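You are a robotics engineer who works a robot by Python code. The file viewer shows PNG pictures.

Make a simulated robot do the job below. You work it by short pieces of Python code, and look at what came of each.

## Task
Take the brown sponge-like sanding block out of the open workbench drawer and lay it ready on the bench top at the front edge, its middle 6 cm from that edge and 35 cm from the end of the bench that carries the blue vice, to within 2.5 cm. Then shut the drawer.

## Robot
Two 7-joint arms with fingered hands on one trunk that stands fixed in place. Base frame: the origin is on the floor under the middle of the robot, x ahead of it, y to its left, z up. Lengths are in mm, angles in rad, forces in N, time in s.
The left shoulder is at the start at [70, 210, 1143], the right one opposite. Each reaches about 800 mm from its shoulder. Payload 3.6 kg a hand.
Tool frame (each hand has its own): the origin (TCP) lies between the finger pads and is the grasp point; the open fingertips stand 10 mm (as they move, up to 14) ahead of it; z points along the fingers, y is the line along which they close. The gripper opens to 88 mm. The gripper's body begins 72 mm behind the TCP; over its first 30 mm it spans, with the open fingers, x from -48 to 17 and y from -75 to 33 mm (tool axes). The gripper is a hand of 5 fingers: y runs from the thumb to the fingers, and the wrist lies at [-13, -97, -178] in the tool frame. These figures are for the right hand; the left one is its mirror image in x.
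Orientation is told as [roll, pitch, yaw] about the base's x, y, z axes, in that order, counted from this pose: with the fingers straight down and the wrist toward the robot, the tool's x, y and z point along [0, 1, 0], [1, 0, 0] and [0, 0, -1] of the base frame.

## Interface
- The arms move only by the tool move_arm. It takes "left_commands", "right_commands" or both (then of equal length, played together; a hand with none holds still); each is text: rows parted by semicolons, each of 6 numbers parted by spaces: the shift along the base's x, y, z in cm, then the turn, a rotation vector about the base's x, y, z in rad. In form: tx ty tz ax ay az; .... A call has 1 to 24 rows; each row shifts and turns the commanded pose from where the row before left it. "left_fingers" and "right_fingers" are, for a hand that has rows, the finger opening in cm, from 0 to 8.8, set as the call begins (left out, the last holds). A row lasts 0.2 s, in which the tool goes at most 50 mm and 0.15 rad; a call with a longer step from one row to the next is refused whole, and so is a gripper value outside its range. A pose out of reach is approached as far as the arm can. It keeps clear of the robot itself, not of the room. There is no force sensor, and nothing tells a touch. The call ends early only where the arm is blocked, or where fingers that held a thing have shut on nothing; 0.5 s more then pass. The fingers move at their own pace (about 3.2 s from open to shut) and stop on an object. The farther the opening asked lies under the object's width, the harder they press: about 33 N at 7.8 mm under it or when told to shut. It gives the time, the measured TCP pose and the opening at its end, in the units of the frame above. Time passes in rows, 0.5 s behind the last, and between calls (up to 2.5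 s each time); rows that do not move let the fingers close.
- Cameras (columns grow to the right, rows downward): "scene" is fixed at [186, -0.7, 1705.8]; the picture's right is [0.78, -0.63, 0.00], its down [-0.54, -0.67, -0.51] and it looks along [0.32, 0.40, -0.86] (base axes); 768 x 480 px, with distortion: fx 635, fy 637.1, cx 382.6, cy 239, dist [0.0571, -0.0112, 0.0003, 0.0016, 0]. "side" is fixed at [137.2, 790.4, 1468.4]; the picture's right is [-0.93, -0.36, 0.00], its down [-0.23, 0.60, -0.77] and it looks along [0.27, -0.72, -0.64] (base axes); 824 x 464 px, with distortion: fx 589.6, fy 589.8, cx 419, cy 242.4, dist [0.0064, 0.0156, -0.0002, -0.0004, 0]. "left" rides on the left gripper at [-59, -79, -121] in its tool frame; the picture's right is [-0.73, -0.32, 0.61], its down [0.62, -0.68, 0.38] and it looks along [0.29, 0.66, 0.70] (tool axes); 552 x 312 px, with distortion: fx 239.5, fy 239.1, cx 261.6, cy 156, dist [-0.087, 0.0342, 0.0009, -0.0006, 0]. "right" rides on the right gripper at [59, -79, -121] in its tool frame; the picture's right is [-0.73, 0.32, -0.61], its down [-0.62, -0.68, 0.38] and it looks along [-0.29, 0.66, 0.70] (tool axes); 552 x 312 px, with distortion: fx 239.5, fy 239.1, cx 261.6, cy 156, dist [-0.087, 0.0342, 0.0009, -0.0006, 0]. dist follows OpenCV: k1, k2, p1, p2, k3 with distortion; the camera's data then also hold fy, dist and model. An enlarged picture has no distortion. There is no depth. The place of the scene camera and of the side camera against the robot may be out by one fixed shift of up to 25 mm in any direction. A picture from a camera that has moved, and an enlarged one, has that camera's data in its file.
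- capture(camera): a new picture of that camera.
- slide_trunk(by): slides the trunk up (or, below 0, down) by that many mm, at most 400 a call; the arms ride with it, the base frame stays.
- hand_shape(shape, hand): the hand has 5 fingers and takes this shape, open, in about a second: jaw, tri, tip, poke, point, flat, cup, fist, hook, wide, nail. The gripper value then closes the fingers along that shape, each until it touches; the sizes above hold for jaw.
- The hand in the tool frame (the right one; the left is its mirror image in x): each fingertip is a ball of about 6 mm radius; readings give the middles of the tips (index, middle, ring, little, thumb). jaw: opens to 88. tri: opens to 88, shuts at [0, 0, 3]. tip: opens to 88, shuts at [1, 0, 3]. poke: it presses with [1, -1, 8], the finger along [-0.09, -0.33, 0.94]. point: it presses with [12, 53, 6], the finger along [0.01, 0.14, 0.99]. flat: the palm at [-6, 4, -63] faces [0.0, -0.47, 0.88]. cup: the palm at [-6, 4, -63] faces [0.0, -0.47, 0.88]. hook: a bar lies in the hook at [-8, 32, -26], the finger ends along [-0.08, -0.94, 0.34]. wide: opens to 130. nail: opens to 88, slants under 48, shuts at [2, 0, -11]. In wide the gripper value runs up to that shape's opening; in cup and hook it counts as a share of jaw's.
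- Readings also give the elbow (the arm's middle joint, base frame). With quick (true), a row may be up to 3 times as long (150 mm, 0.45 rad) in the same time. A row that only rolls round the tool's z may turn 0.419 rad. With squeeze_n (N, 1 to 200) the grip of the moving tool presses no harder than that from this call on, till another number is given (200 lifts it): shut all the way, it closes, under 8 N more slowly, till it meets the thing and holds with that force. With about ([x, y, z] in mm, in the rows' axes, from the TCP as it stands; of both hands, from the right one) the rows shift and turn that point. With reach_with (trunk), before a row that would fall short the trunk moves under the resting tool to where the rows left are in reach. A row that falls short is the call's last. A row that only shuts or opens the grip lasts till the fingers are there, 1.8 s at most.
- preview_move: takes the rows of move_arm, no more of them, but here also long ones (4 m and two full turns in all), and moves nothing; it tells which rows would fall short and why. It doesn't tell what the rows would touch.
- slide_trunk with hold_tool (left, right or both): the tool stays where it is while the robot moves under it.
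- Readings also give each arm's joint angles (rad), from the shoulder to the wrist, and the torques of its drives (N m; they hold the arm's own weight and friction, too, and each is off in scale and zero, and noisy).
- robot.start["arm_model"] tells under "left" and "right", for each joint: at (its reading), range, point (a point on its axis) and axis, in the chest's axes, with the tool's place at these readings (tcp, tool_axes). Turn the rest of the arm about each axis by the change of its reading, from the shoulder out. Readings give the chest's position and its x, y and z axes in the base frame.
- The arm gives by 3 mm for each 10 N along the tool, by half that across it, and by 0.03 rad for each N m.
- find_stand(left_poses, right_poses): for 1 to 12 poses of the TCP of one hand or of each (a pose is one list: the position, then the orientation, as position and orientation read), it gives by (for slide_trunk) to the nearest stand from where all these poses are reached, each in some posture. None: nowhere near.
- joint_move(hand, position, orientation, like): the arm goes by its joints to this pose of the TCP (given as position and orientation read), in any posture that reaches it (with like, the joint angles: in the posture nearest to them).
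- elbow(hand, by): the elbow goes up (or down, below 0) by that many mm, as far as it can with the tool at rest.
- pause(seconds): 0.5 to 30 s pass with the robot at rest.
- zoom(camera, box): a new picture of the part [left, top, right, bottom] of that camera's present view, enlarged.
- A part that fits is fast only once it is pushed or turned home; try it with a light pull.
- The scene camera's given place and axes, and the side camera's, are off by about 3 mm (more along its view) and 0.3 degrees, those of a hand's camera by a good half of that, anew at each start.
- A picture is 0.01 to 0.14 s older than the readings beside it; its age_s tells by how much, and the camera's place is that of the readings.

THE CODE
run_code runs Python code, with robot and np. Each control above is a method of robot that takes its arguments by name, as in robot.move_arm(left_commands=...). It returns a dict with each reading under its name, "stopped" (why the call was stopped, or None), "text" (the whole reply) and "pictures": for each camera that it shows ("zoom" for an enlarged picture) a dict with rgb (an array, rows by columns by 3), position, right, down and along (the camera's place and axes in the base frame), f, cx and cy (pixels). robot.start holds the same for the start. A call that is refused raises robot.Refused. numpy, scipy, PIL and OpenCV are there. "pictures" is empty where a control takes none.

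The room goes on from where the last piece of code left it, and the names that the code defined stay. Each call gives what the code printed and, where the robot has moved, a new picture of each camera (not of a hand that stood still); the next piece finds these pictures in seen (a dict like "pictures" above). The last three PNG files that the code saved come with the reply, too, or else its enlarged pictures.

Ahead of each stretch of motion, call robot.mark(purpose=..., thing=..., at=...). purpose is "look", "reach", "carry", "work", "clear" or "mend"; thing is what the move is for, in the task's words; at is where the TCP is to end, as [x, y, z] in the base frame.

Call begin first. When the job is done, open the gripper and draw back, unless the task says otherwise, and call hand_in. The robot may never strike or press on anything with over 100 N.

Request:
begin()

```text
The code runs in /workdir/runs/start0.
time_s: 0.0
left_position: [365.4, 380.9, 1139.3]
left_orientation: [-0.002, -0.001, 0.001]
left_finger_gap: 87.5
left_shape: jaw
left_fingertips: [[-5.1, 49.8, 2.1], [9.5, 50.1, 2.8], [22.6, 49.9, 0.0], [35.6, 48.3, -16.1], [-0.8, -50.4, 1.3]]
left_joint angles: [0.831, 1.991, -0.36, 2.215, 1.822, -1.204, 0.485]
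left_joint torques: [2.05, 7.24, 4.93, -3.01, -0.28, 0.53, -0.01]
left_elbow: [2.8, 494.8, 1241.8]
right_position: [486.7, 11.3, 1073.8]
right_orientation: [0.002, 0.001, 0.002]
right_finger_gap: 87.6
right_shape: jaw
right_fingertips: [[5.4, 48.6, 2.2], [-9.2, 48.4, 3.8], [-23.2, 50.4, 0.4], [-35.9, 47.3, -16.2], [0.1, -50.4, 1.1]]
right_joint angles: [2.058, 0.356, -1.738, 1.904, -1.787, 1.41, -1.562]
right_joint torques: [11.57, 1.07, 5.3, -2.24, -0.51, -0.04, 0.05]
right_elbow: [336.3, -287.8, 1282.0]
trunk travel left (down, up): [-679.0, 261.0]
chest position: [0.4, 1.4, 1143.0]
chest axes: [[1.0, 0.0, -0.0019], [0.0, 1.0, -0.0013], [0.0019, 0.0013, 1.0]]
at 0 s; pictures: scene, right, left, side
```

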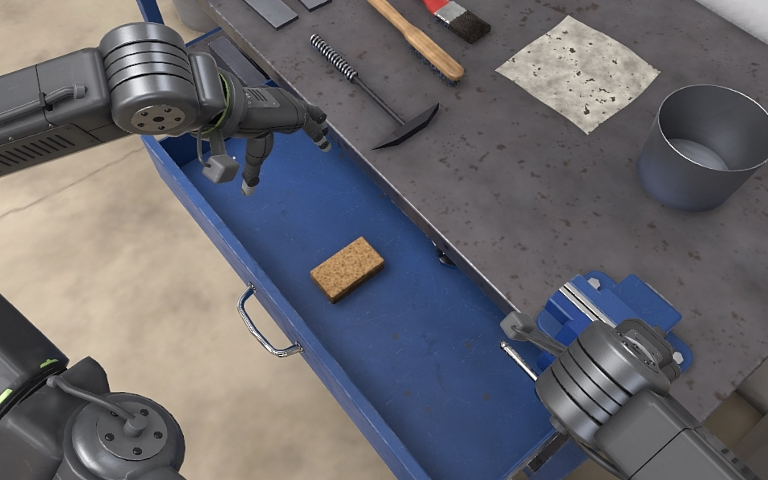

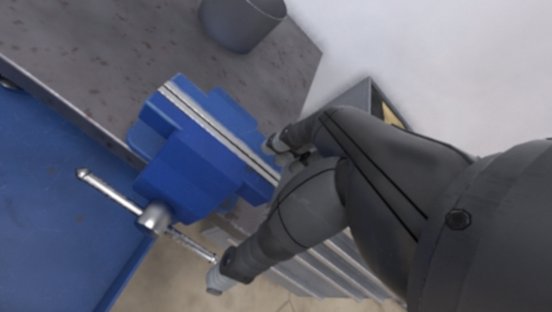

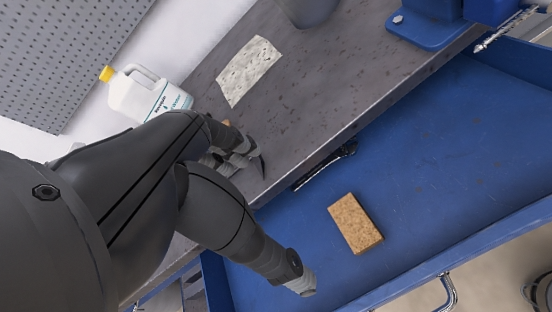

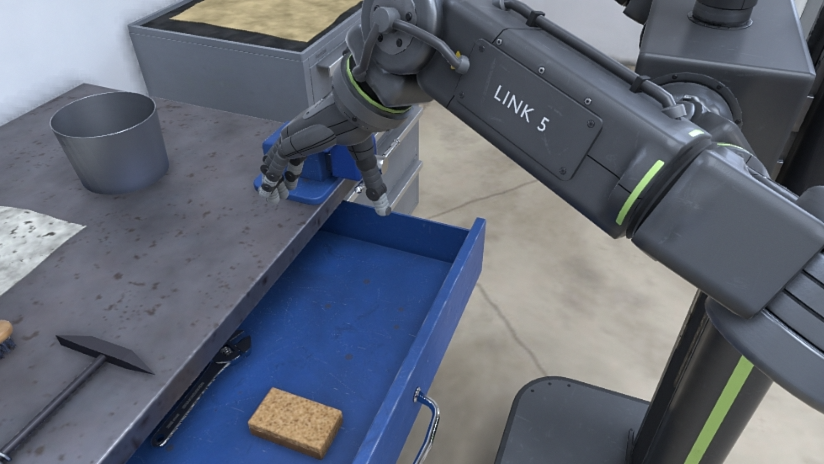

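```python
import cv2, json
from PIL import Image
S=robot.start
print(S.keys())
for k,v in S['pictures'].items():
    print(k,{a:(b if a!='rgb' else b.shape) for a,b in v.items()})
print(S['arm_model'])
print(S['text'])
```

```text
dict_keys(['stopped', 'text', 'time_s', 'left_position', 'left_orientation', 'left_finger_gap', 'left_shape', 'left_fingertips', 'left_joint angles', 'left_joint torques', 'left_elbow', 'right_position', 'right_orientation', 'right_finger_gap', 'right_shape', 'right_fingertips', 'right_joint angles', 'right_joint torques', 'right_elbow', 'trunk travel left (down, up)', 'chest position', 'chest axes', 'pictures', 'arm_model'])
scene {'position': array([ 1.8600e+02, -7.0000e-01,  1.7058e+03]), 'right': array([ 0.7753, -0.6316,  0.    ]), 'down': array([-0.5427, -0.6662, -0.5115]), 'along': array([ 0.323 ,  0.3966, -0.8593]), 'f': 635.0, 'cx': 382.6, 'cy': 239.0, 'fy': 637.1, 'dist': array([ 0.0571, -0.0112,  0.0003,  0.0016,  0.    ]), 'model': 'radial', 'age_s': 0.097, 'rgb': (480, 768, 3)}
right {'position': array([ 407.7,   70.5, 1194.8]), 'right': array([ 0.3248, -0.725 ,  0.6073]), 'down': array([-0.6806, -0.625 , -0.3822]), 'along': array([ 0.6567, -0.2892, -0.6965]), 'f': 239.5, 'cx': 261.6, 'cy': 156.0, 'fy': 239.1, 'dist': array([-0.087 ,  0.0342,  0.0009, -0.0006,  0.    ]), 'model': 'radial', 'age_s': 0.024, 'rgb': (312, 552, 3)}
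left {'position': array([ 287. ,  323.3, 1260.1]), 'right': array([-0.3216, -0.7281, -0.6052]), 'down': array([-0.6817,  0.6218, -0.3857]), 'along': array([ 0.6572,  0.2885, -0.6964]), 'f': 239.5, 'cx': 261.6, 'cy': 156.0, 'fy': 239.1, 'dist': array([-0.087 ,  0.0342,  0.0009, -0.0006,  0.    ]), 'model': 'radial', 'age_s': 0.042, 'rgb': (312, 552, 3)}
side {'position': array([ 137.2,  790.4, 1468.4]), 'right': array([-0.9338, -0.3577,  0.    ]), 'down': array([-0.2292,  0.5983, -0.7678]), 'along': array([ 0.2746, -0.717 , -0.6407]), 'f': 589.6, 'cx': 419.0, 'cy': 242.4, 'fy': 589.8, 'dist': array([ 0.0064,  0.0156, -0.0002, -0.0004,  0.    ]), 'model': 'radial', 'age_s': 0.067, 'rgb': (464, 824, 3)}
{'left': {'at': [0.8299, 1.99107, -0.35936, 2.2143, 1.82265, -1.2041, 0.4845], 'range': [[-1.15192, 2.96706], [-0.40143, 2.56563], [-2.56563, 2.56563], [0.03491, 2.51327], [-2.86234, 2.86234], [-1.41372, 1.41372], [-3.00197, 3.00197]], 'point': [[67.8, 140.8, 0.5], [67.8, 208.8, 0.6], [40.1, 292.7, 26.0], [0.6, 492.9, 99.1], [90.3, 476.2, 133.9], [263.6, 390.4, 176.5], [296.9, 390.5, 132.7]], 'axis': [[0.0, -1.0, -0.0013], [0.6735, -0.001, 0.7392], [0.3016, -0.9126, -0.2761], [0.3949, 0.3831, -0.835], [-0.8752, 0.4333, -0.2151], [-0.369, -0.8855, -0.2824], [-0.6058, -0.0013, 0.7956]], 'slides': [False, False, False, False, False, False, False], 'tcp': [361.4, 378.1, -0.9], 'tool_axes': [[-0.0018, 1.0, 0.0003], [1.0, 0.0018, 0.005], [0.005, 0.0003, -1.0]]}, 'right': {'at': [2.05809, 0.35552, -1.73852, 1.90468, -1.78757, 1.4111, -1.56224], 'range': [[-1.15192, 2.96706], [-0.40143, 2.56563], [-2.56563, 2.56563], [0.03491, 2.51327], [-2.86234, 2.86234], [-1.41372, 1.41372], [-3.00197, 3.00197]], 'point': [[67.8, -143.9, 0.1], [67.8, -211.8, 0.0], [144.0, -243.9, 40.5], [332.8, -291.9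, 135.4], [367.5, -200.6, 135.6], [385.2, -5.1, 109.8], [418.4, -5.0, 66.0]], 'axis': [[0.0, -1.0, -0.0013], [0.4699, 0.0012, -0.8827], [0.8275, -0.3487, 0.44], [-0.412, 0.1553, 0.8979], [0.0891, 0.9875, -0.1299], [-0.797, -0.0075, -0.604], [0.604, 0.0017, -0.797]], 'slides': [False, False, False, False, False, False, False], 'tcp': [482.5, 7.9, -67.7], 'tool_axes': [[-0.0003, 1.0, 0.002], [1.0, 0.0002, 0.0027], [0.0027, 0.002, -1.0]]}}
time_s: 0.0
left_position: [365.4, 380.9, 1139.3]
left_orientation: [-0.002, -0.001, 0.001]
left_finger_gap: 87.5
left_shape: jaw
left_fingertips: [[-5.1, 49.8, 2.1], [9.5, 50.1, 2.8], [22.6, 49.9, 0.0], [35.6, 48.3, -16.1], [-0.8, -50.4, 1.3]]
left_joint angles: [0.831, 1.991, -0.36, 2.215, 1.822, -1.204, 0.485]
left_joint torques: [2.05, 7.24, 4.93, -3.01, -0.28, 0.53, -0.01]
left_elbow: [2.8, 494.8, 1241.8]
right_position: [486.7, 11.3, 1073.8]
right_orientation: [0.002, 0.001, 0.002]
right_finger_gap: 87.6
right_shape: jaw
right_fingertips: [[5.4, 48.6, 2.2], [-9.2, 48.4, 3.8], [-23.2, 50.4, 0.4], [-35.9, 47.3, -16.2], [0.1, -50.4, 1.1]]
right_joint angles: [2.058, 0.356, -1.738, 1.904, -1.787, 1.41, -1.562]
right_joint torques: [11.57, 1.07, 5.3, -2.24, -0.51, -0.04, 0.05]
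right_elbow: [336.3, -287.8, 1282.0]
trunk travel left (down, up): [-679.0, 261.0]
chest position: [0.4, 1.4, 1143.0]
chest axes: [[1.0, 0.0, -0.0019], [0.0, 1.0, -0.0013], [0.0019, 0.0013, 1.0]]
at 0 s; pictures: none, as the robot has not moved
```

```python
Z={}
def zoom(name,cam,box):
    r=robot.zoom(camera=cam,box=box)
    p=r['pictures']['zoom']; Z[name]=p
    Image.fromarray(p['rgb']).save(name+'.png')
    print(name,{a:(b if a!='rgb' else b.shape) for a,b in p.items()})
    return p
zoom('sb','scene',[290,220,410,320])
zoom('db','side',[230,370,360,464])
zoom('lb','left',[310,180,400,265])
```

```text
sb {'position': array([ 1.8600e+02, -7.0000e-01,  1.7058e+03]), 'right': array([ 0.7753, -0.6316,  0.    ]), 'down': array([-0.5427, -0.6662, -0.5115]), 'along': array([ 0.323 ,  0.3966, -0.8593]), 'f': 3060.5, 'cx': 540.9, 'cy': 91.0, 'age_s': 0.097, 'rgb': (480, 768, 3)}
db {'position': array([ 137.2,  790.4, 1468.4]), 'right': array([-0.9338, -0.3577,  0.    ]), 'down': array([-0.2292,  0.5983, -0.7678]), 'along': array([ 0.2746, -0.717 , -0.6407]), 'f': 2888.2, 'cx': 1018.4, 'cy': -624.3, 'age_s': 0.067, 'rgb': (460, 824, 3)}
lb {'position': array([ 287. ,  323.3, 1260.1]), 'right': array([-0.3216, -0.7281, -0.6052]), 'down': array([-0.6817,  0.6218, -0.3857]), 'along': array([ 0.6572,  0.2885, -0.6964]), 'f': 843.0, 'cx': -63.2, 'cy': -85.0, 'age_s': 0.042, 'rgb': (315, 552, 3)}
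at 0 s; pictures: sb.png, db.png, lb.png
```

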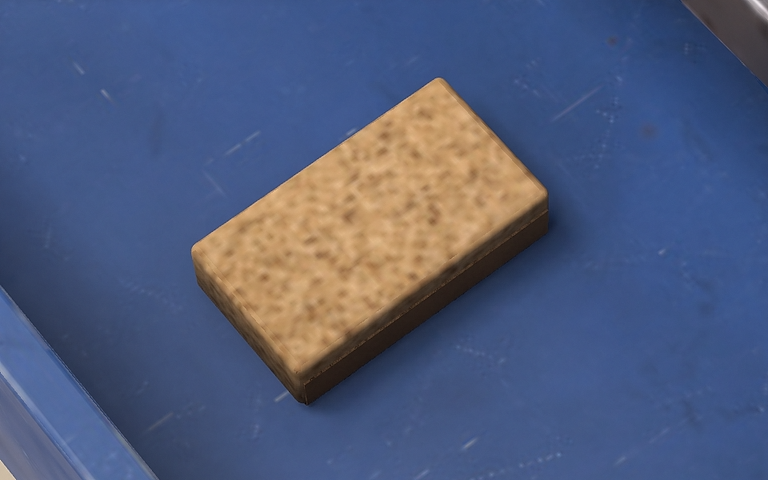

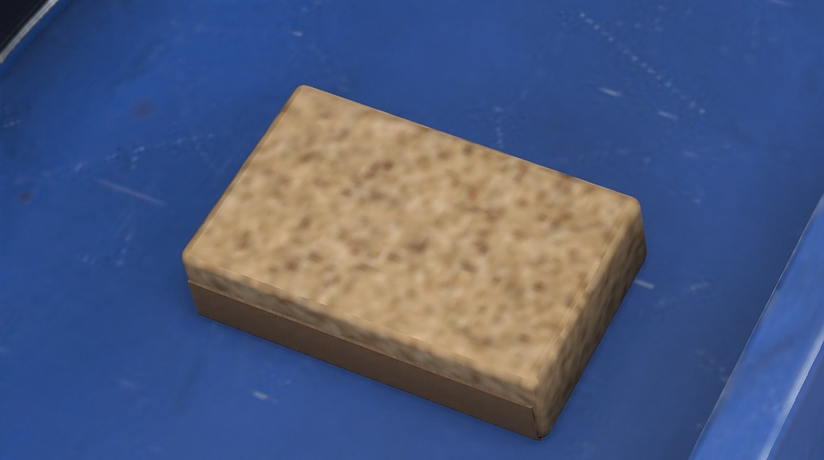

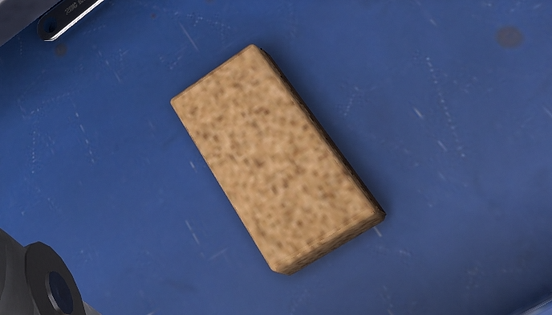

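```python
def ray(p,uv):
    fy=p.get('fy',p['f'])
    K=np.array([[p['f'],0,p['cx']],[0,fy,p['cy']],[0,0,1.]])
    d=p.get('dist',None)
    if d is None: x=(uv[0]-p['cx'])/p['f']; y=(uv[1]-p['cy'])/fy
    else: x,y=cv2.undistortPointsIter(np.array([[uv]],float),K,np.array(d,float),None,None,(3,100,1e-9))[0,0]
    v=np.array(p['along'])+x*np.array(p['right'])+y*np.array(p['down'])
    return np.array(p['position'],float),v/np.linalg.norm(v)
OFF=np.zeros(3)
def isfixed(p):
    return np.linalg.norm(np.array(p['position'])-[186,-.7,1705.8])<1 or np.linalg.norm(np.array(p['position'])-[137.2,790.4,1468.4])<1
def rayc(p,uv):
    o,v=ray(p,uv)
    return (o+OFF if isfixed(p) else o),v
def tri(*obs):
    A=np.zeros((3,3));b=np.zeros(3);R=[rayc(p,uv) for p,uv in obs]
    for o,v in R:
        M=np.eye(3)-np.outer(v,v);A+=M;b+=M@o
    X=np.linalg.solve(A,b)
    return X,[round(float(np.linalg.norm(np.cross(X-o,v))),1) for o,v in R]
def onz(p,uv,z):
    o,v=rayc(p,uv);return o+v*(z-o[2])/v[2]
def proj(p,X):
    o=np.array(p['position'],float)+(OFF if isfixed(p) else 0)
    d=np.array(X,float)-o
    x,y,z=d@p['right'],d@p['down'],d@p['along']
    x/=z;y/=z
    if p.get('dist') is not None:
        k1,k2,p1,p2,k3=p['dist'];r2=x*x+y*y;k=1+k1*r2+k2*r2*r2+k3*r2**3
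        x,y=x*k+2*p1*x*y+p2*(r2+2*x*x),y*k+p1*(r2+2*y*y)+2*p2*x*y
    return np.array([p['f']*x+p['cx'],p.get('fy',p['f'])*y+p['cy']])
np.set_printoptions(precision=1,suppress=True)
# corners: A far-left(+x,+y), B far-right, C near-right, D near-left
sb=dict(A=(440,76),B=(549,193),C=(300,376),D=(190,249))
db=dict(A=(181,256),B=(301,84),C=(640,200),D=(537,388))
lb=dict(A=(169,101),B=(253,43),C=(382,214),D=(274,272))
for k in 'ABCD':
    print(k,tri((Z['sb'],sb[k]),(Z['db'],db[k])),tri((Z['sb'],sb[k]),(Z['db'],db[k]),(Z['lb'],lb[k])))
P=S['pictures']
from scipy.spatial.transform import Rotation as Rot
R0=np.array([[0,1,0],[1,0,0],[0,0,-1.]]).T
def Rtool(o): return Rot.from_euler('xyz',o).as_matrix()@R0
def tips(r,h): return np.array(r[h+'_position'])+np.array(r[h+'_fingertips'])@Rtool(r[h+'_orientation']).T
for t in tips(S,'left'): print(t,proj(P['scene'],t),proj(P['side'],t))
zoom('sf','scene',[230,110,350,210])
zoom('df','side',[245,140,405,230])
```

```text
A (array([509.6, 452.6, 782.8]), [0.3, 0.3]) (array([508.4, 447.7, 776.7]), [7.3, 5.0, 11.5])
B (array([509.6, 392.1, 782.5]), [0.2, 0.2]) (array([507.8, 386.6, 777.8]), [7.1, 5.3, 11.7])
C (array([401.9, 391.2, 781.1]), [0.3, 0.3]) (array([398.4, 385.3, 778.1]), [7.2, 6.4, 13.0])
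D (array([401.1, 452.7, 782. ]), [0.1, 0.1]) (array([399. , 447.3, 777.3]), [7.2, 5.0, 11.4])
[ 415.2  375.8 1137.3] [328.9 163.4] [306.9 184.5]
[ 415.5  390.4 1136.5] [321.5 155.6] [299.3 192.9]
[ 415.3  403.5 1139.3] [314.2 147. ] [292.2 198. ]
[ 413.6  416.6 1155.4] [304.8 131.4] [284.2 191.8]
[ 315.  380. 1138.] [251.4 207.9] [398.5 207.8]
sf {'position': array([ 186. ,   -0.7, 1705.8]), 'right': array([ 0.8, -0.6,  0. ]), 'down': array([-0.5, -0.7, -0.5]), 'along': array([ 0.3,  0.4, -0.9]), 'f': 3065.4, 'cx': 830.1, 'cy': 619.2, 'age_s': 0.097, 'rgb': (480, 768, 3)}
df {'position': array([ 137.2,  790.4, 1468.4]), 'right': array([-0.9, -0.4,  0. ]), 'down': array([-0.2,  0.6, -0.8]), 'along': array([ 0.3, -0.7, -0.6]), 'f': 3012.2, 'cx': 891.5, 'cy': 523.0, 'age_s': 0.067, 'rgb': (460, 824, 3)}
at 0 s; pictures: sf.png, df.png
```

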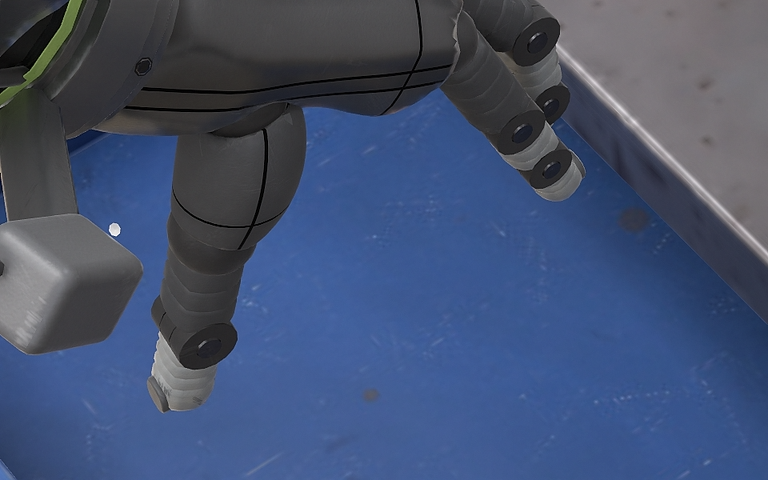

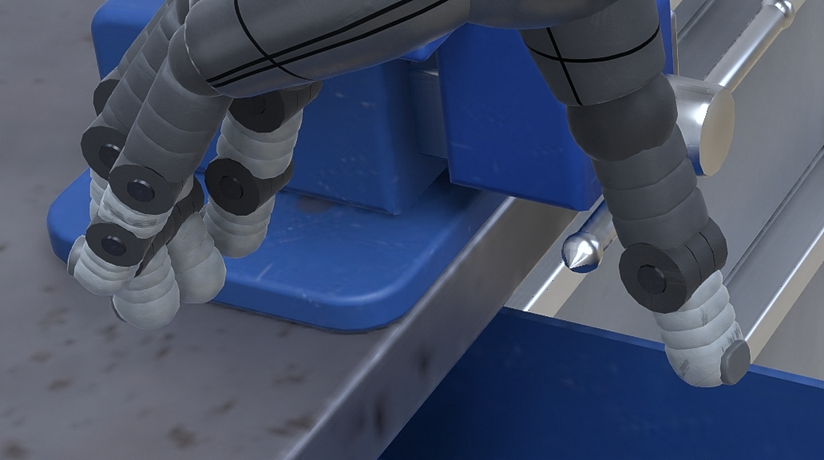

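```python
T=tips(S,'left')
X,e=tri((Z['sf'],(187,387)),(Z['df'],(697,358)));print('thumb',X,e,T[4]-X)
X,e=tri((Z['sf'],(557,178)),(Z['df'],(197,276)));print('index',X,e,T[0]-X)
from scipy.optimize import least_squares
def res(o):
    global OFF
    OFF=o.copy()
    r=[]
    for k in 'ABCD':
        X,_=tri((Z['sb'],sb[k]),(Z['db'],db[k]))
        oo,v=rayc(Z['lb'],lb[k]); r+=list(np.cross(X-oo,v)*0.5)
    for p,uv,t in [(Z['sf'],(187,387),T[4]),(Z['df'],(697,358),T[4]),(Z['sf'],(557,178),T[0]),(Z['df'],(197,276),T[0]),(Z['df'],(147,299),T[1])]:
        oo,v=rayc(p,uv); r+=list(np.cross(t-oo,v))
    return np.array(r)
s=least_squares(res,np.zeros(3),diff_step=1e-3,x_scale=1);print(s.x,res(s.x).reshape(-1,3))
OFF=s.x
```

```text
thumb [ 324.7  396.6 1143.8] [0.8, 0.8] [ -9.7 -16.5  -5.8]
index [ 428.1  397.8 1136.2] [1.3, 1.3] [-12.9 -22.    1.1]
[-12.  -18.8  -2.2] [[ 1.5 -0.4  0.6]
 [ 1.7 -0.5  0.7]
 [ 1.4  0.2  0.3]
 [ 1.5 -1.2  0. ]
 [-0.1  1.7  1.2]
 [-4.1 -0.4 -1.9]
 [ 0.1  1.5  1.1]
 [ 3.7  0.2  3. ]
 [ 0.5 -2.7  3.6]]
at 0 s; pictures: none, as the robot has not moved
```

```python
zoom('sv','scene',[480,240,768,480])
zoom('dv','side',[40,60,400,260])
zoom('rv','right',[60,30,360,280])
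```

```text
sv {'position': array([ 186. ,   -0.7, 1705.8]), 'right': array([ 0.8, -0.6,  0. ]), 'down': array([-0.5, -0.7, -0.5]), 'along': array([ 0.3,  0.4, -0.9]), 'f': 1286.1, 'cx': -11.0, 'cy': -1.9, 'age_s': 0.097, 'rgb': (480, 768, 3)}
dv {'position': array([ 137.2,  790.4, 1468.4]), 'right': array([-0.9, -0.4,  0. ]), 'down': array([-0.2,  0.6, -0.8]), 'along': array([ 0.3, -0.7, -0.6]), 'f': 1357.8, 'cx': 867.6, 'cy': 419.3, 'age_s': 0.067, 'rgb': (460, 824, 3)}
rv {'position': array([ 407.7,   70.5, 1194.8]), 'right': array([ 0.3, -0.7,  0.6]), 'down': array([-0.7, -0.6, -0.4]), 'along': array([ 0.7, -0.3, -0.7]), 'f': 284.8, 'cx': 341.9, 'cy': 158.9, 'age_s': 0.024, 'rgb': (315, 552, 3)}
at 0 s; pictures: sv.png, dv.png, rv.png
```

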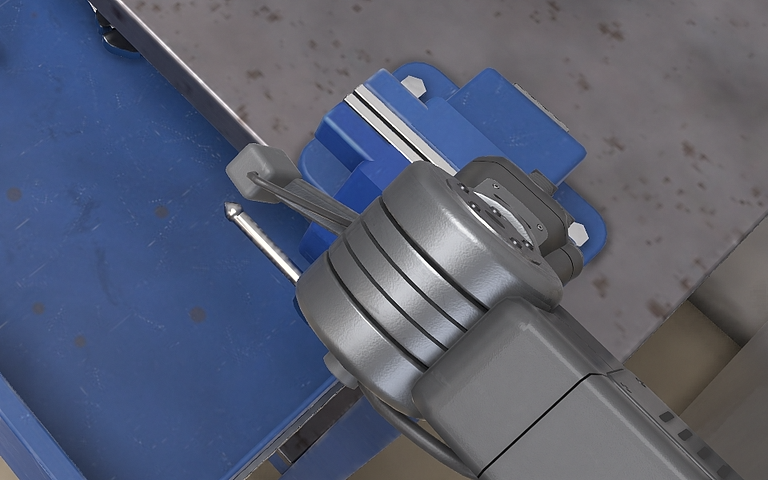

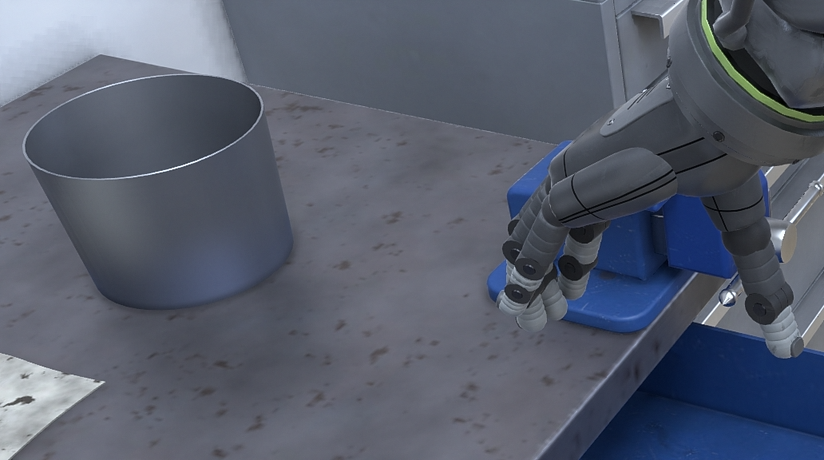

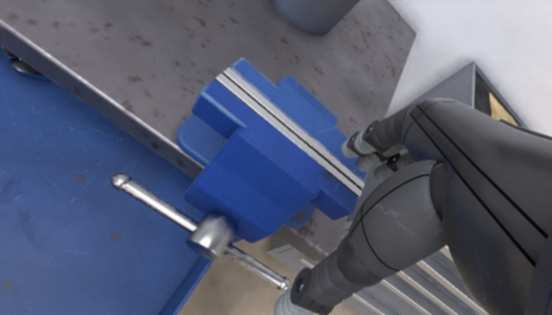

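```python
zoom('se','scene',[350,100,640,330])
zoom('de','side',[30,190,340,400])
zoom('le','left',[250,0,552,220])
```

```text
se {'position': array([ 186. ,   -0.7, 1705.8]), 'right': array([ 0.8, -0.6,  0. ]), 'down': array([-0.5, -0.7, -0.5]), 'along': array([ 0.3,  0.4, -0.9]), 'f': 1332.0, 'cx': 151.0, 'cy': 289.8, 'age_s': 0.097, 'rgb': (480, 768, 3)}
de {'position': array([ 137.2,  790.4, 1468.4]), 'right': array([-0.9, -0.4,  0. ]), 'down': array([-0.2,  0.6, -0.8]), 'along': array([ 0.3, -0.7, -0.6]), 'f': 1292.5, 'cx': 922.0, 'cy': 114.7, 'age_s': 0.067, 'rgb': (460, 824, 3)}
le {'position': array([ 287. ,  323.3, 1260.1]), 'right': array([-0.3, -0.7, -0.6]), 'down': array([-0.7,  0.6, -0.4]), 'along': array([ 0.7,  0.3, -0.7]), 'f': 324.8, 'cx': 133.8, 'cy': 223.5, 'age_s': 0.042, 'rgb': (315, 552, 3)}
at 0 s; pictures: se.png, de.png, le.png
```

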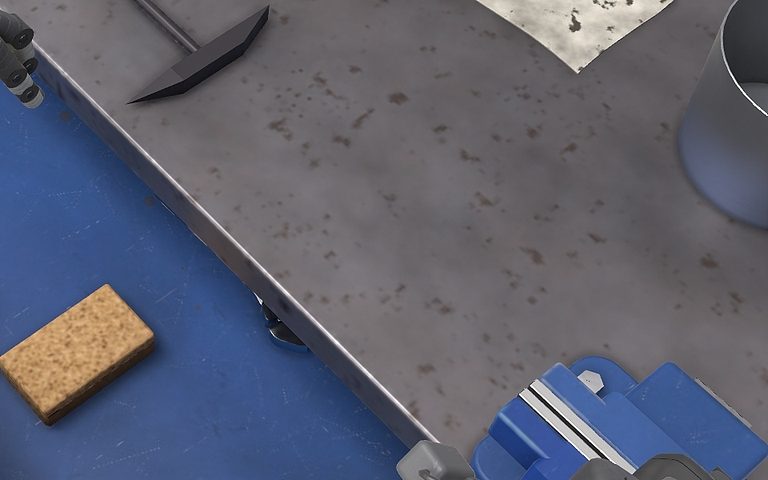

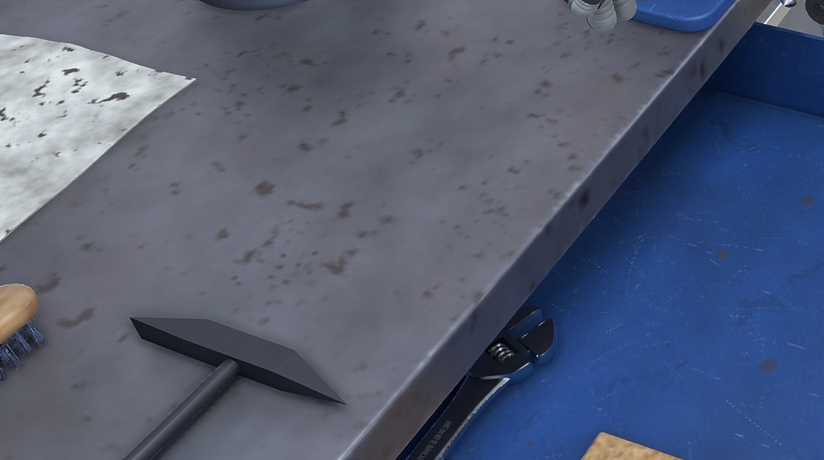

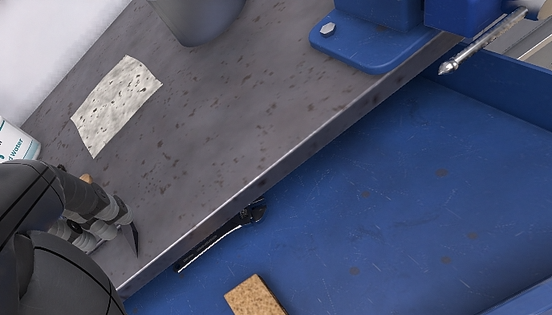

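```python
print('cloth',tri((Z['se'],(578,72)),(Z['de'],(196,79))),tri((Z['se'],(578,72)),(Z['de'],(196,79)),(Z['le'],(162.5,84))))
print('spot',tri((Z['se'],(398,98)),(Z['de'],(264,188))))
print('spot',tri((Z['se'],(276,125)),(Z['de'],(336,267))))
print('hammer tip',tri((Z['se'],(127,103)),(Z['de'],(346,404))))
print('hammer tip2',tri((Z['se'],(269,5)),(Z['de'],(130,318))))
print('vice handle',tri((Z['sv'],(233,210)),(Z['df'],(582,252))),tri((Z['rv'],(120,181)),(Z['le'],(447,68))),tri((Z['sv'],(233,210)),(Z['df'],(582,252)),(Z['rv'],(120,181)),(Z['le'],(447,68))))
print('drawer spot',tri((Z['sb'],(648,131)),(Z['db'],(142,109))))
print('drawer spot2',tri((Z['sv'],(198,314)),(Z['rv'],(116,237)),(Z['le'],(473,236))))
print('block bottom',tri((Z['sb'],(306,405)),(Z['db'],(648,254))))
for k in 'ABCD': print(k,tri((Z['sb'],sb[k]),(Z['db'],db[k])))
```

```text
cloth (array([851.4, 291.4, 907.7]), [0.1, 0.1]) (array([851.4, 293.5, 905.7]), [2.1, 2.9, 4.6])
spot (array([727.6, 361.7, 906.2]), [0.5, 0.5])
spot (array([638. , 401. , 906.6]), [0.5, 0.5])
hammer tip (array([560.2, 483.4, 913.5]), [0.1, 0.1])
hammer tip2 (array([703. , 483.6, 922.9]), [0.4, 0.4])
vice handle (array([476.3, 113.1, 953.5]), [0.3, 0.3]) (array([481.2, 118. , 944.1]), [0.1, 0.1]) (array([477.9, 116.1, 950.8]), [2.4, 4.3, 1.3, 5.4])
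drawer spot (array([551. , 382.1, 753.2]), [0.5, 0.5])
drawer spot2 (array([471.7, 118.4, 671. ]), [31.8, 22.5, 54.1])
block bottom (array([390.1, 372.8, 753.7]), [0.3, 0.3])
A (array([497.6, 433.8, 780.5]), [0.3, 0.3])
B (array([497.6, 373.2, 780.2]), [0.2, 0.2])
C (array([389.9, 372.4, 778.8]), [0.3, 0.3])
D (array([389.1, 433.8, 779.8]), [0.1, 0.1])
at 0 s; pictures: none, as the robot has not moved
```

```python
zt=906.3
print('front se',[onz(Z['se'],uv,zt) for uv in [(60,66),(200,208),(415,425)]])
print('front de',[onz(Z['de'],uv,zt) for uv in [(345,453),(575,191),(712,31)]])
print('front le',[onz(Z['le'],uv,zt) for uv in [(120,288),(310,137),(440,33)]])
print('end sv',[onz(Z['sv'],uv,zt) for uv in [(624,362),(690,295),(766,217)]])
print('end dv',[onz(Z['dv'],uv,zt) for uv in [(100,54),(260,85),(555,144)]])
print('end rv',[onz(Z['rv'],uv,zt) for uv in [(416,35),(385,112)]])
def ortho(p,z,x0,x1,y0,y1,s=1.0):
    xs=np.arange(x1,x0,-1/s);ys=np.arange(y1,y0,-1/s)
    XX,YY=np.meshgrid(xs,ys,indexing='ij')
    pts=np.stack([XX,YY,np.full_like(XX,z)],-1).reshape(-1,3)
    uv=proj(p,pts)
    im=cv2.remap(p['rgb'],uv[0].reshape(XX.shape).astype('f4'),uv[1].reshape(XX.shape).astype('f4'),cv2.INTER_CUBIC)
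    im=im.copy()
    for x in range(int(np.ceil(x0/100)*100),x1,100):
        r=int((x1-x)*s);cv2.line(im,(0,r),(im.shape[1],r),(255,255,0),1);cv2.putText(im,str(x),(2,r-2),0,.4,(255,255,0))
    for y in range(int(np.ceil(y0/100)*100),y1,100):
        c=int((y1-y)*s);cv2.line(im,(c,0),(c,im.shape[0]),(255,255,0),1);cv2.putText(im,str(y),(c+2,12),0,.4,(255,255,0))
    return im
Image.fromarray(np.vstack([ortho(P['scene'],zt,400,900,-200,900),ortho(P['side'],zt,400,900,-200,900)])).save('o.png')
zoom('sh','scene',[215,265,335,375])
zoom('dh','side',[360,350,490,464])
```

```text
front se [array([546.4, 549.2, 906.3]), array([544.6, 379.4, 906.3]), array([542.8, 158.8, 906.3])]
front de [array([545.2, 505. , 906.3]), array([542.8, 293.6, 906.3]), array([543.1, 110.7, 906.3])]
front le [array([540.5, 533. , 906.3]), array([541.9, 218.9, 906.3]), array([543.3,  64. , 906.3])]
end sv [array([ 612.5, -101.9,  906.3]), array([ 680. , -102.3,  906.3]), array([ 762.9, -102.4,  906.3])]
end dv [array([1239.6,  -99.9,  906.3]), array([1053.5, -101.4,  906.3]), array([ 743.9, -101. ,  906.3])]
end rv [array([1211.7,  -89.1,  906.3]), array([843.4, -87.2, 906.3])]
sh {'position': array([ 186. ,   -0.7, 1705.8]), 'right': array([ 0.8, -0.6,  0. ]), 'down': array([-0.5, -0.7, -0.5]), 'along': array([ 0.3,  0.4, -0.9]), 'f': 2787.0, 'cx': 854.9, 'cy': -113.3, 'age_s': 0.097, 'rgb': (480, 768, 3)}
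dh {'position': array([ 137.2,  790.4, 1468.4]), 'right': array([-0.9, -0.4,  0. ]), 'down': array([-0.2,  0.6, -0.8]), 'along': array([ 0.3, -0.7, -0.6]), 'f': 2382.7, 'cx': 387.6, 'cy': -434.5, 'age_s': 0.067, 'rgb': (460, 824, 3)}
at 0 s; pictures: o.png, sh.png, dh.png
```

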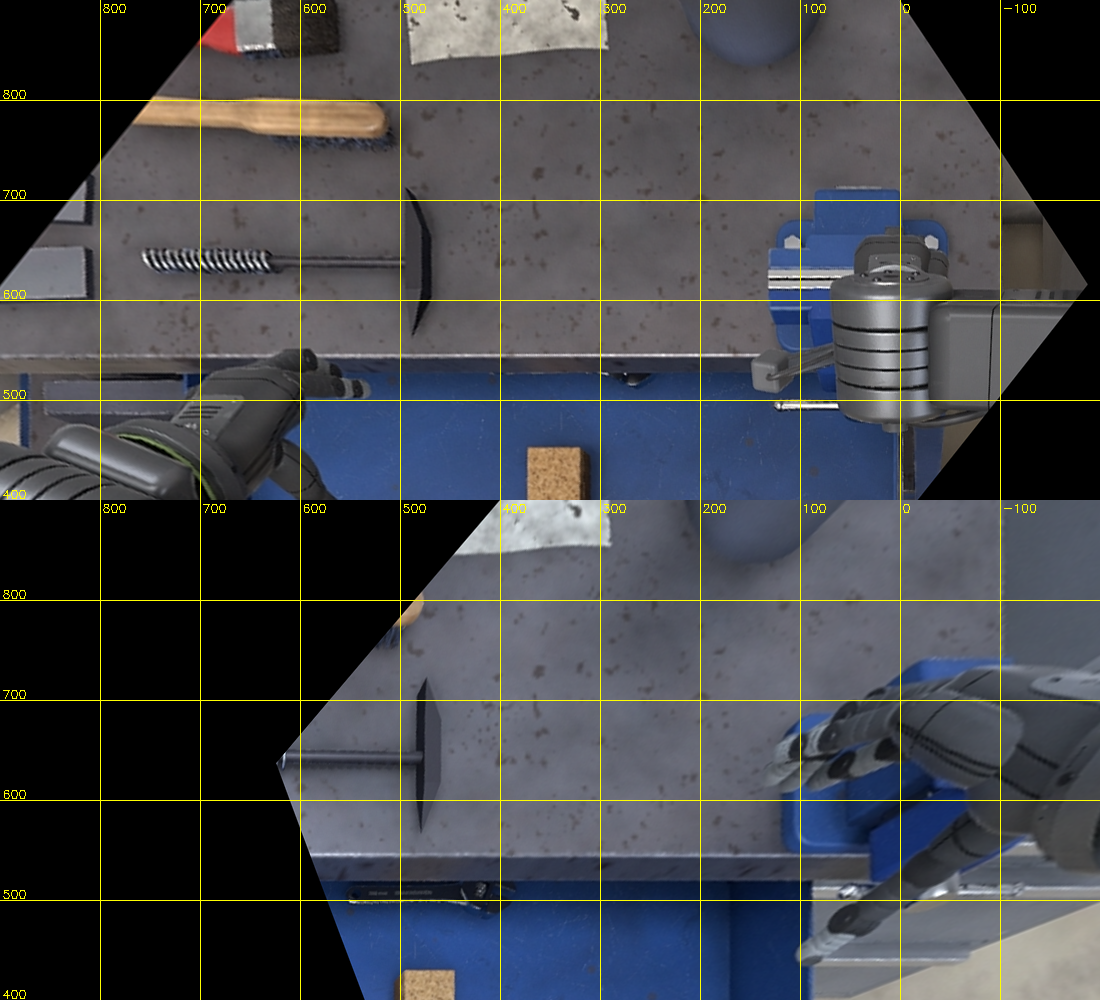

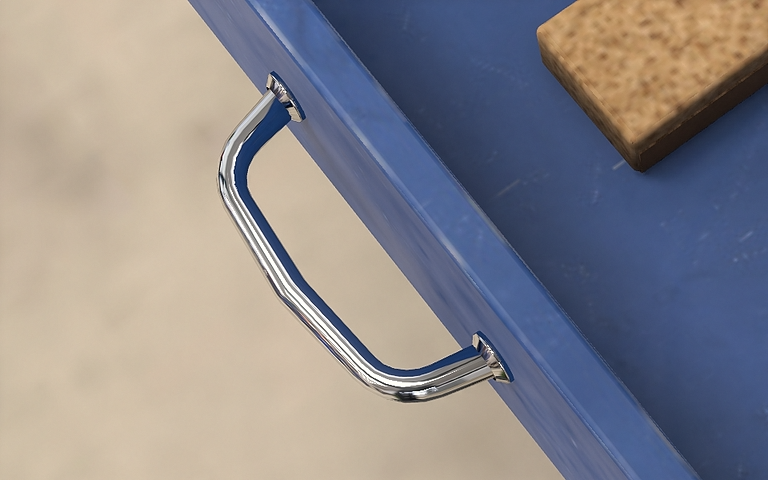

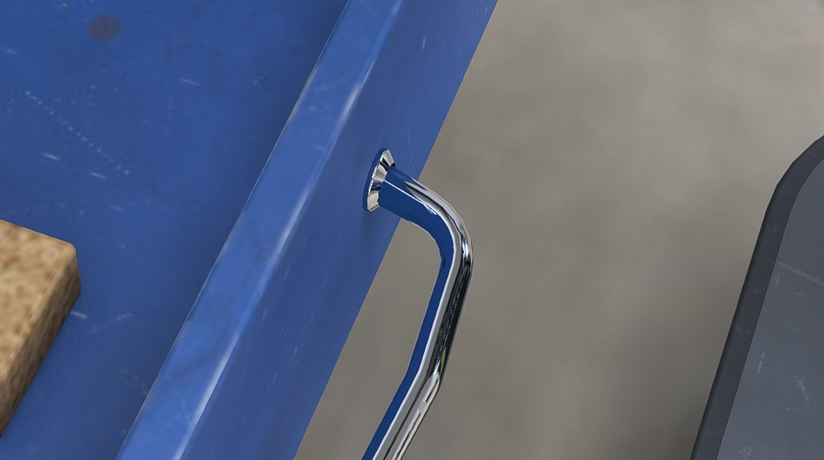

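```python
H,e=tri((Z['sh'],(493,356)),(Z['dh'],(377,180)));print(H,e)
print('other base',onz(Z['sh'],(287,96),H[2]),'mid',tri((Z['sh'],(289,290)),(Z['dh'],(421,388))))
def onx(p,uv,x):
    o,v=rayc(p,uv);return o+v*(x-o[0])/v[0]
def ony(p,uv,y):
    o,v=rayc(p,uv);return o+v*(y-o[1])/v[1]
print('top front',onx(Z['dh'],(355,95),H[0]),onx(Z['sh'],(440,240),H[0]))
print('bottom front',onx(Z['dh'],(497,0),H[0]),onx(Z['sh'],(187,0),H[0]),onx(Z['sh'],(565,478),H[0]))
zf=onx(Z['dh'],(355,95),H[0])[2]
print('top inner',onz(Z['dh'],(347,0),zf),onz(Z['sh'],(313,0),zf))
print('front ends',onz(P['side'],(485,220),zf),onz(P['scene'],(143,139),zf))
zoom('sl','scene',[110,0,330,200])
zoom('dr','side',[300,160,520,330])
```

```text
[298.5 328.9 804.5] [0.0, 0.0]
other base [298.4 456.4 804.5] mid (array([258.4, 394. , 802.8]), [0.4, 0.4])
top front [298.5 347.1 871.5] [298.5 344.8 874.6]
bottom front [298.5 201.9 753.8] [298.5 543.7 751.9] [298.5 294.6 756.4]
top inner [314.6 313.2 871.5] [316.  445.9 871.5]
front ends [299.   13.3 871.5] [298.9 767.1 871.5]
sl {'position': array([ 186. ,   -0.7, 1705.8]), 'right': array([ 0.8, -0.6,  0. ]), 'down': array([-0.5, -0.7, -0.5]), 'along': array([ 0.3,  0.4, -0.9]), 'f': 1540.2, 'cx': 775.3, 'cy': 573.3, 'age_s': 0.097, 'rgb': (480, 768, 3)}
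dr {'position': array([ 137.2,  790.4, 1468.4]), 'right': array([-0.9, -0.4,  0. ]), 'down': array([-0.2,  0.6, -0.8]), 'along': array([ 0.3, -0.7, -0.6]), 'f': 1595.5, 'cx': 436.1, 'cy': 222.8, 'age_s': 0.067, 'rgb': (460, 824, 3)}
at 0 s; pictures: sl.png, dr.png
```

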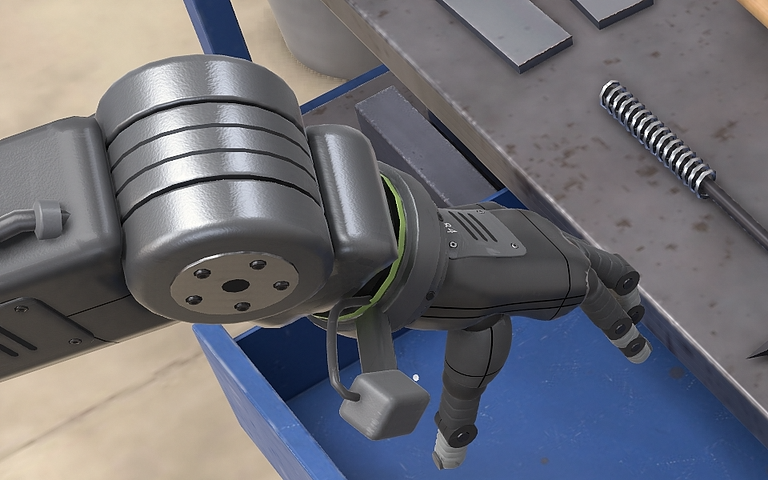

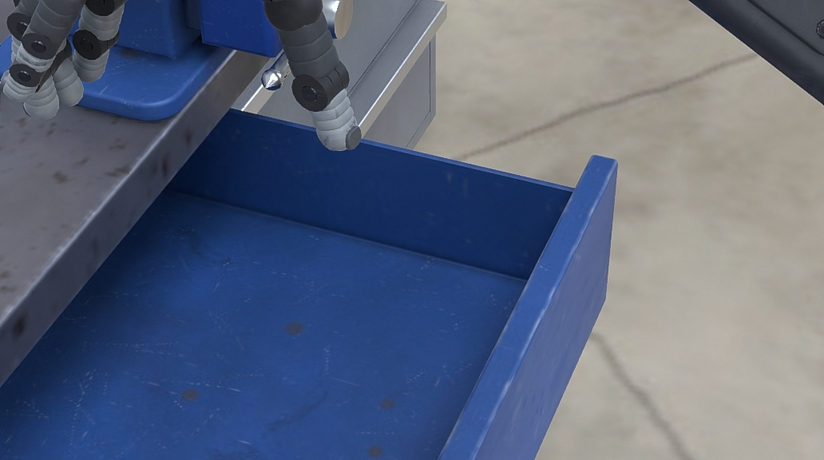

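```python
def rows_from(poses,p0,o0):
    out=[];p=np.array(p0,float);R=o0 if isinstance(o0,Rot) else Rot.from_euler('xyz',o0)
    for q,Q in poses:
        d=(np.array(q)-p)/10;w=(Q*R.inv()).as_rotvec()
        out.append(' '.join('%.4f'%v for v in list(d)+list(w)));p=np.array(q,float);R=Q
    return '; '.join(out)
E=lambda r,p,y:Rot.from_euler('xyz',[r,p,y])
G=np.array([439.5,403.3,771]);Rg=E(0,0,-np.pi/2)
poses=[(G+[0,0,80],Rg),(G,Rg),(G+[0,0,190],Rg),([598,248,960],Rg),([598,248,924],Rg)]
print(robot.preview_move(left_commands=rows_from(poses,S['left_position'],S['left_orientation']))['text'])
print(robot.find_stand(left_poses=[list(G)+[0,0,-np.pi/2],[598,248,924,0,0,-np.pi/2],[230,392,804,0,-0.8,0],[520,392,804,0,-0.8,0]])['text'])
```

```text
every row is in reach
left fingertips at the last pose, as now bent (base frame): [[592.0, 198.0, 923.0], [606.0, 197.0, 922.0], [620.0, 197.0, 925.0], [633.0, 199.0, 941.0], [597.0, 297.0, 924.0]]
by: -100.0
at 0 s; pictures: scene, side
```

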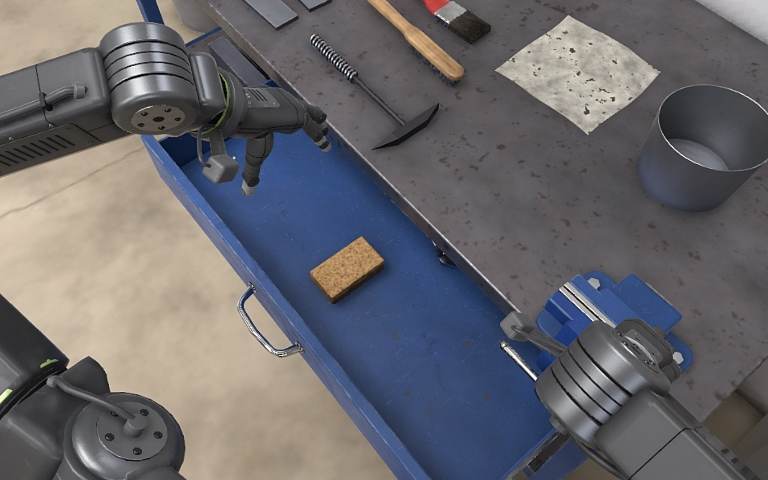

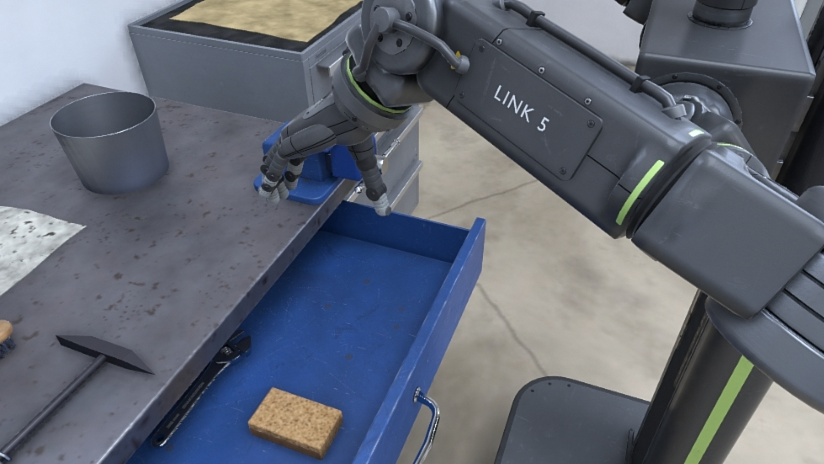

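```python
base=[(G+[0,0,80],Rg),(G,Rg),(G+[0,0,190],Rg),([598,248,960],Rg),([598,248,924],Rg),([598,248,980],Rg)]
for pit in [-0.3,-0.5,-0.7,-0.9]:
  for yaw in [0,-0.4,0.3]:
    Rp=E(0,pit,yaw)
    poses=base+[([230,392,940],Rp),([215,392,810],Rp),([550,392,810],Rp)]
    print(pit,yaw,robot.preview_move(left_commands=rows_from(poses,S['left_position'],S['left_orientation']))['text'].split('left fingertips')[0])
print('vice top',tri((Z['sv'],(352,91)),(Z['rv'],(223,73))))
Image.fromarray(np.zeros((8,8,3),'u1')).save('n.png')
```

```text
-0.3 0 left hand would fall short: row 7, 8 (row 7: joint 4 at its end (1 is at the shoulder); short by 97.0 mm and 0.401 rad; another posture of the arm reaches the last pose; with reach_with the robot looks for a place from which the rows are in reach)

-0.3 -0.4 every row is in reach

-0.3 0.3 left hand would fall short: row 7, 8, 9 (row 7: joint 4 at its end (1 is at the shoulder); short by 133.0 mm and 0.628 rad; another posture of the arm reaches the last pose; with reach_with the robot looks for a place from which the rows are in reach)

-0.5 0 left hand would fall short: row 7, 8, 9 (row 7: joint 4 at its end (1 is at the shoulder); short by 97.0 mm and 0.401 rad; another posture of the arm reaches the last pose; with reach_with the robot looks for a place from which the rows are in reach)

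-0.5 -0.4 left hand would fall short: row 7, 9 (row 7: joint 2, 5 at its end (1 is at the shoulder); short by 7.0 mm and 0.017 rad; another posture of the arm reaches the last pose; with reach_with the robot looks for a place from which the rows are in reach)

-0.5 0.3 left hand would fall short: row 7, 8, 9 (row 7: joint 4 at its end (1 is at the shoulder); short by 144.0 mm and 0.698 rad; another posture of the arm reaches the last pose; with reach_with the robot looks for a place from which the rows are in reach)

-0.7 0 left hand would fall short: row 7, 8, 9 (row 7: joint 2, 4 at its end (1 is at the shoulder); short by 77.0 mm and 0.332 rad; another posture of the arm reaches the last pose; with reach_with the robot looks for a place from which the rows are in reach)

-0.7 -0.4 left hand would fall short: row 7, 8, 9 (row 7: joint 2, 5 at its end (1 is at the shoulder); short by 23.0 mm and 0.07 rad; another posture of the arm reaches the last pose; with reach_with the robot looks for a place from which the rows are in reach)

-0.7 0.3 left hand would fall short: row 7, 8, 9 (row 7: joint 4 at its end (1 is at the shoulder); short by 147.0 mm and 0.716 rad; another posture of the arm reaches the last pose; with reach_with the robot looks for a place from which the rows are in reach)

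-0.9 0 left hand would fall short: row 7, 8, 9 (row 7: joint 2, 4, 5 at its end (1 is at the shoulder); short by 73.0 mm and 0.332 rad; another posture of the arm reaches the last pose; with reach_with the robot looks for a place from which the rows are in reach)

-0.9 -0.4 left hand would fall short: row 7, 8, 9 (row 7: joint 2, 5 at its end (1 is at the shoulder); short by 40.0 mm and 0.14 rad; another posture of the arm reaches the last pose; with reach_with the robot looks for a place from which the rows are in reach)

-0.9 0.3 left hand would fall short: row 7, 8, 9 (row 7: joint 4 at its end (1 is at the shoulder); short by 142.0 mm and 0.716 rad; another posture of the arm reaches the last pose; with reach_with the robot looks for a place from which the rows are in reach)

vice top (array([ 552.4,  109.7, 1028.6]), [1.0, 1.0])
at 0 s; pictures: scene, side, n.png
```

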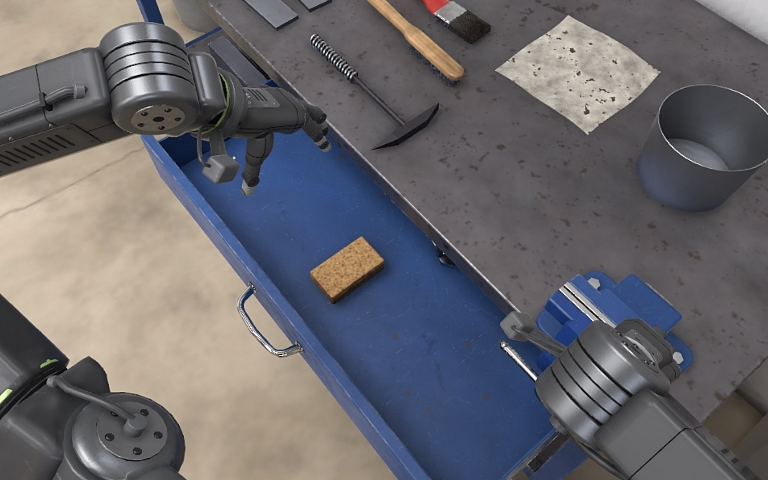

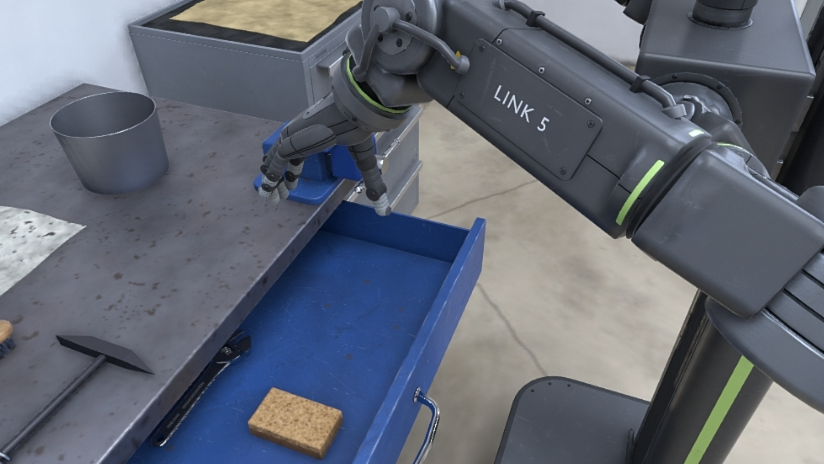

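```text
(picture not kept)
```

```python
from scipy.spatial.transform import Slerp
cp=np.array(S['left_position'],float);cR=Rot.from_euler('xyz',S['left_orientation'])
def show(r):
    for k in ['stopped','time_s','left_position','left_orientation','left_finger_gap','left_fingertips','left_joint angles','left_joint torques','left_elbow','right_position','chest position']: print(k,r.get(k))
def go(poses,**kw):
    global cp,cR,last
    r=robot.move_arm(left_commands=rows_from(poses,cp,cR),**kw)
    cp=np.array(poses[-1][0],float);cR=poses[-1][1];last=r;show(r);return r
def ease(t,a=0.25):
    t=np.clip(t,0,1);v=1/(1-a)
    return v*t*t/(2*a) if t<a else (1-v*(1-t)**2/(2*a) if t>1-a else v*(t-a/2))
pre=G+[0,0,70];N=16
sl=Slerp([0,1],Rot.concatenate([cR,Rg]));poses=[]
for i in range(1,N+1):
    t=i/N;a=ease(t);b=ease(min(1,i/14),0.2)
    p=cp+(pre-cp)*np.array([b,b,a]);poses.append((p,sl(b)))
robot.mark(purpose='reach',thing='brown sanding block',at=G.tolist())
r=go(poses)
```

```text
stopped None
time_s 4.4
left_position [440.1, 404.0, 839.8]
left_orientation [0.004, -0.001, -1.567]
left_finger_gap 87.5
left_fingertips [[-5.1, 49.8, 2.1], [9.5, 50.1, 2.8], [22.6, 49.9, 0.0], [35.6, 48.3, -16.1], [-0.8, -50.4, 1.3]]
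left_joint angles [0.862, 1.292, -1.056, 1.421, 2.077, -1.347, -1.616]
left_joint torques [7.91, 8.1, 5.69, 0.73, 0.47, 0.1, 0.06]
left_elbow [160.2, 498.1, 1083.6]
right_position [486.9, 11.1, 1073.6]
chest position [2.6, 2.0, 1142.8]
at 4 s; pictures: scene, left, side
```

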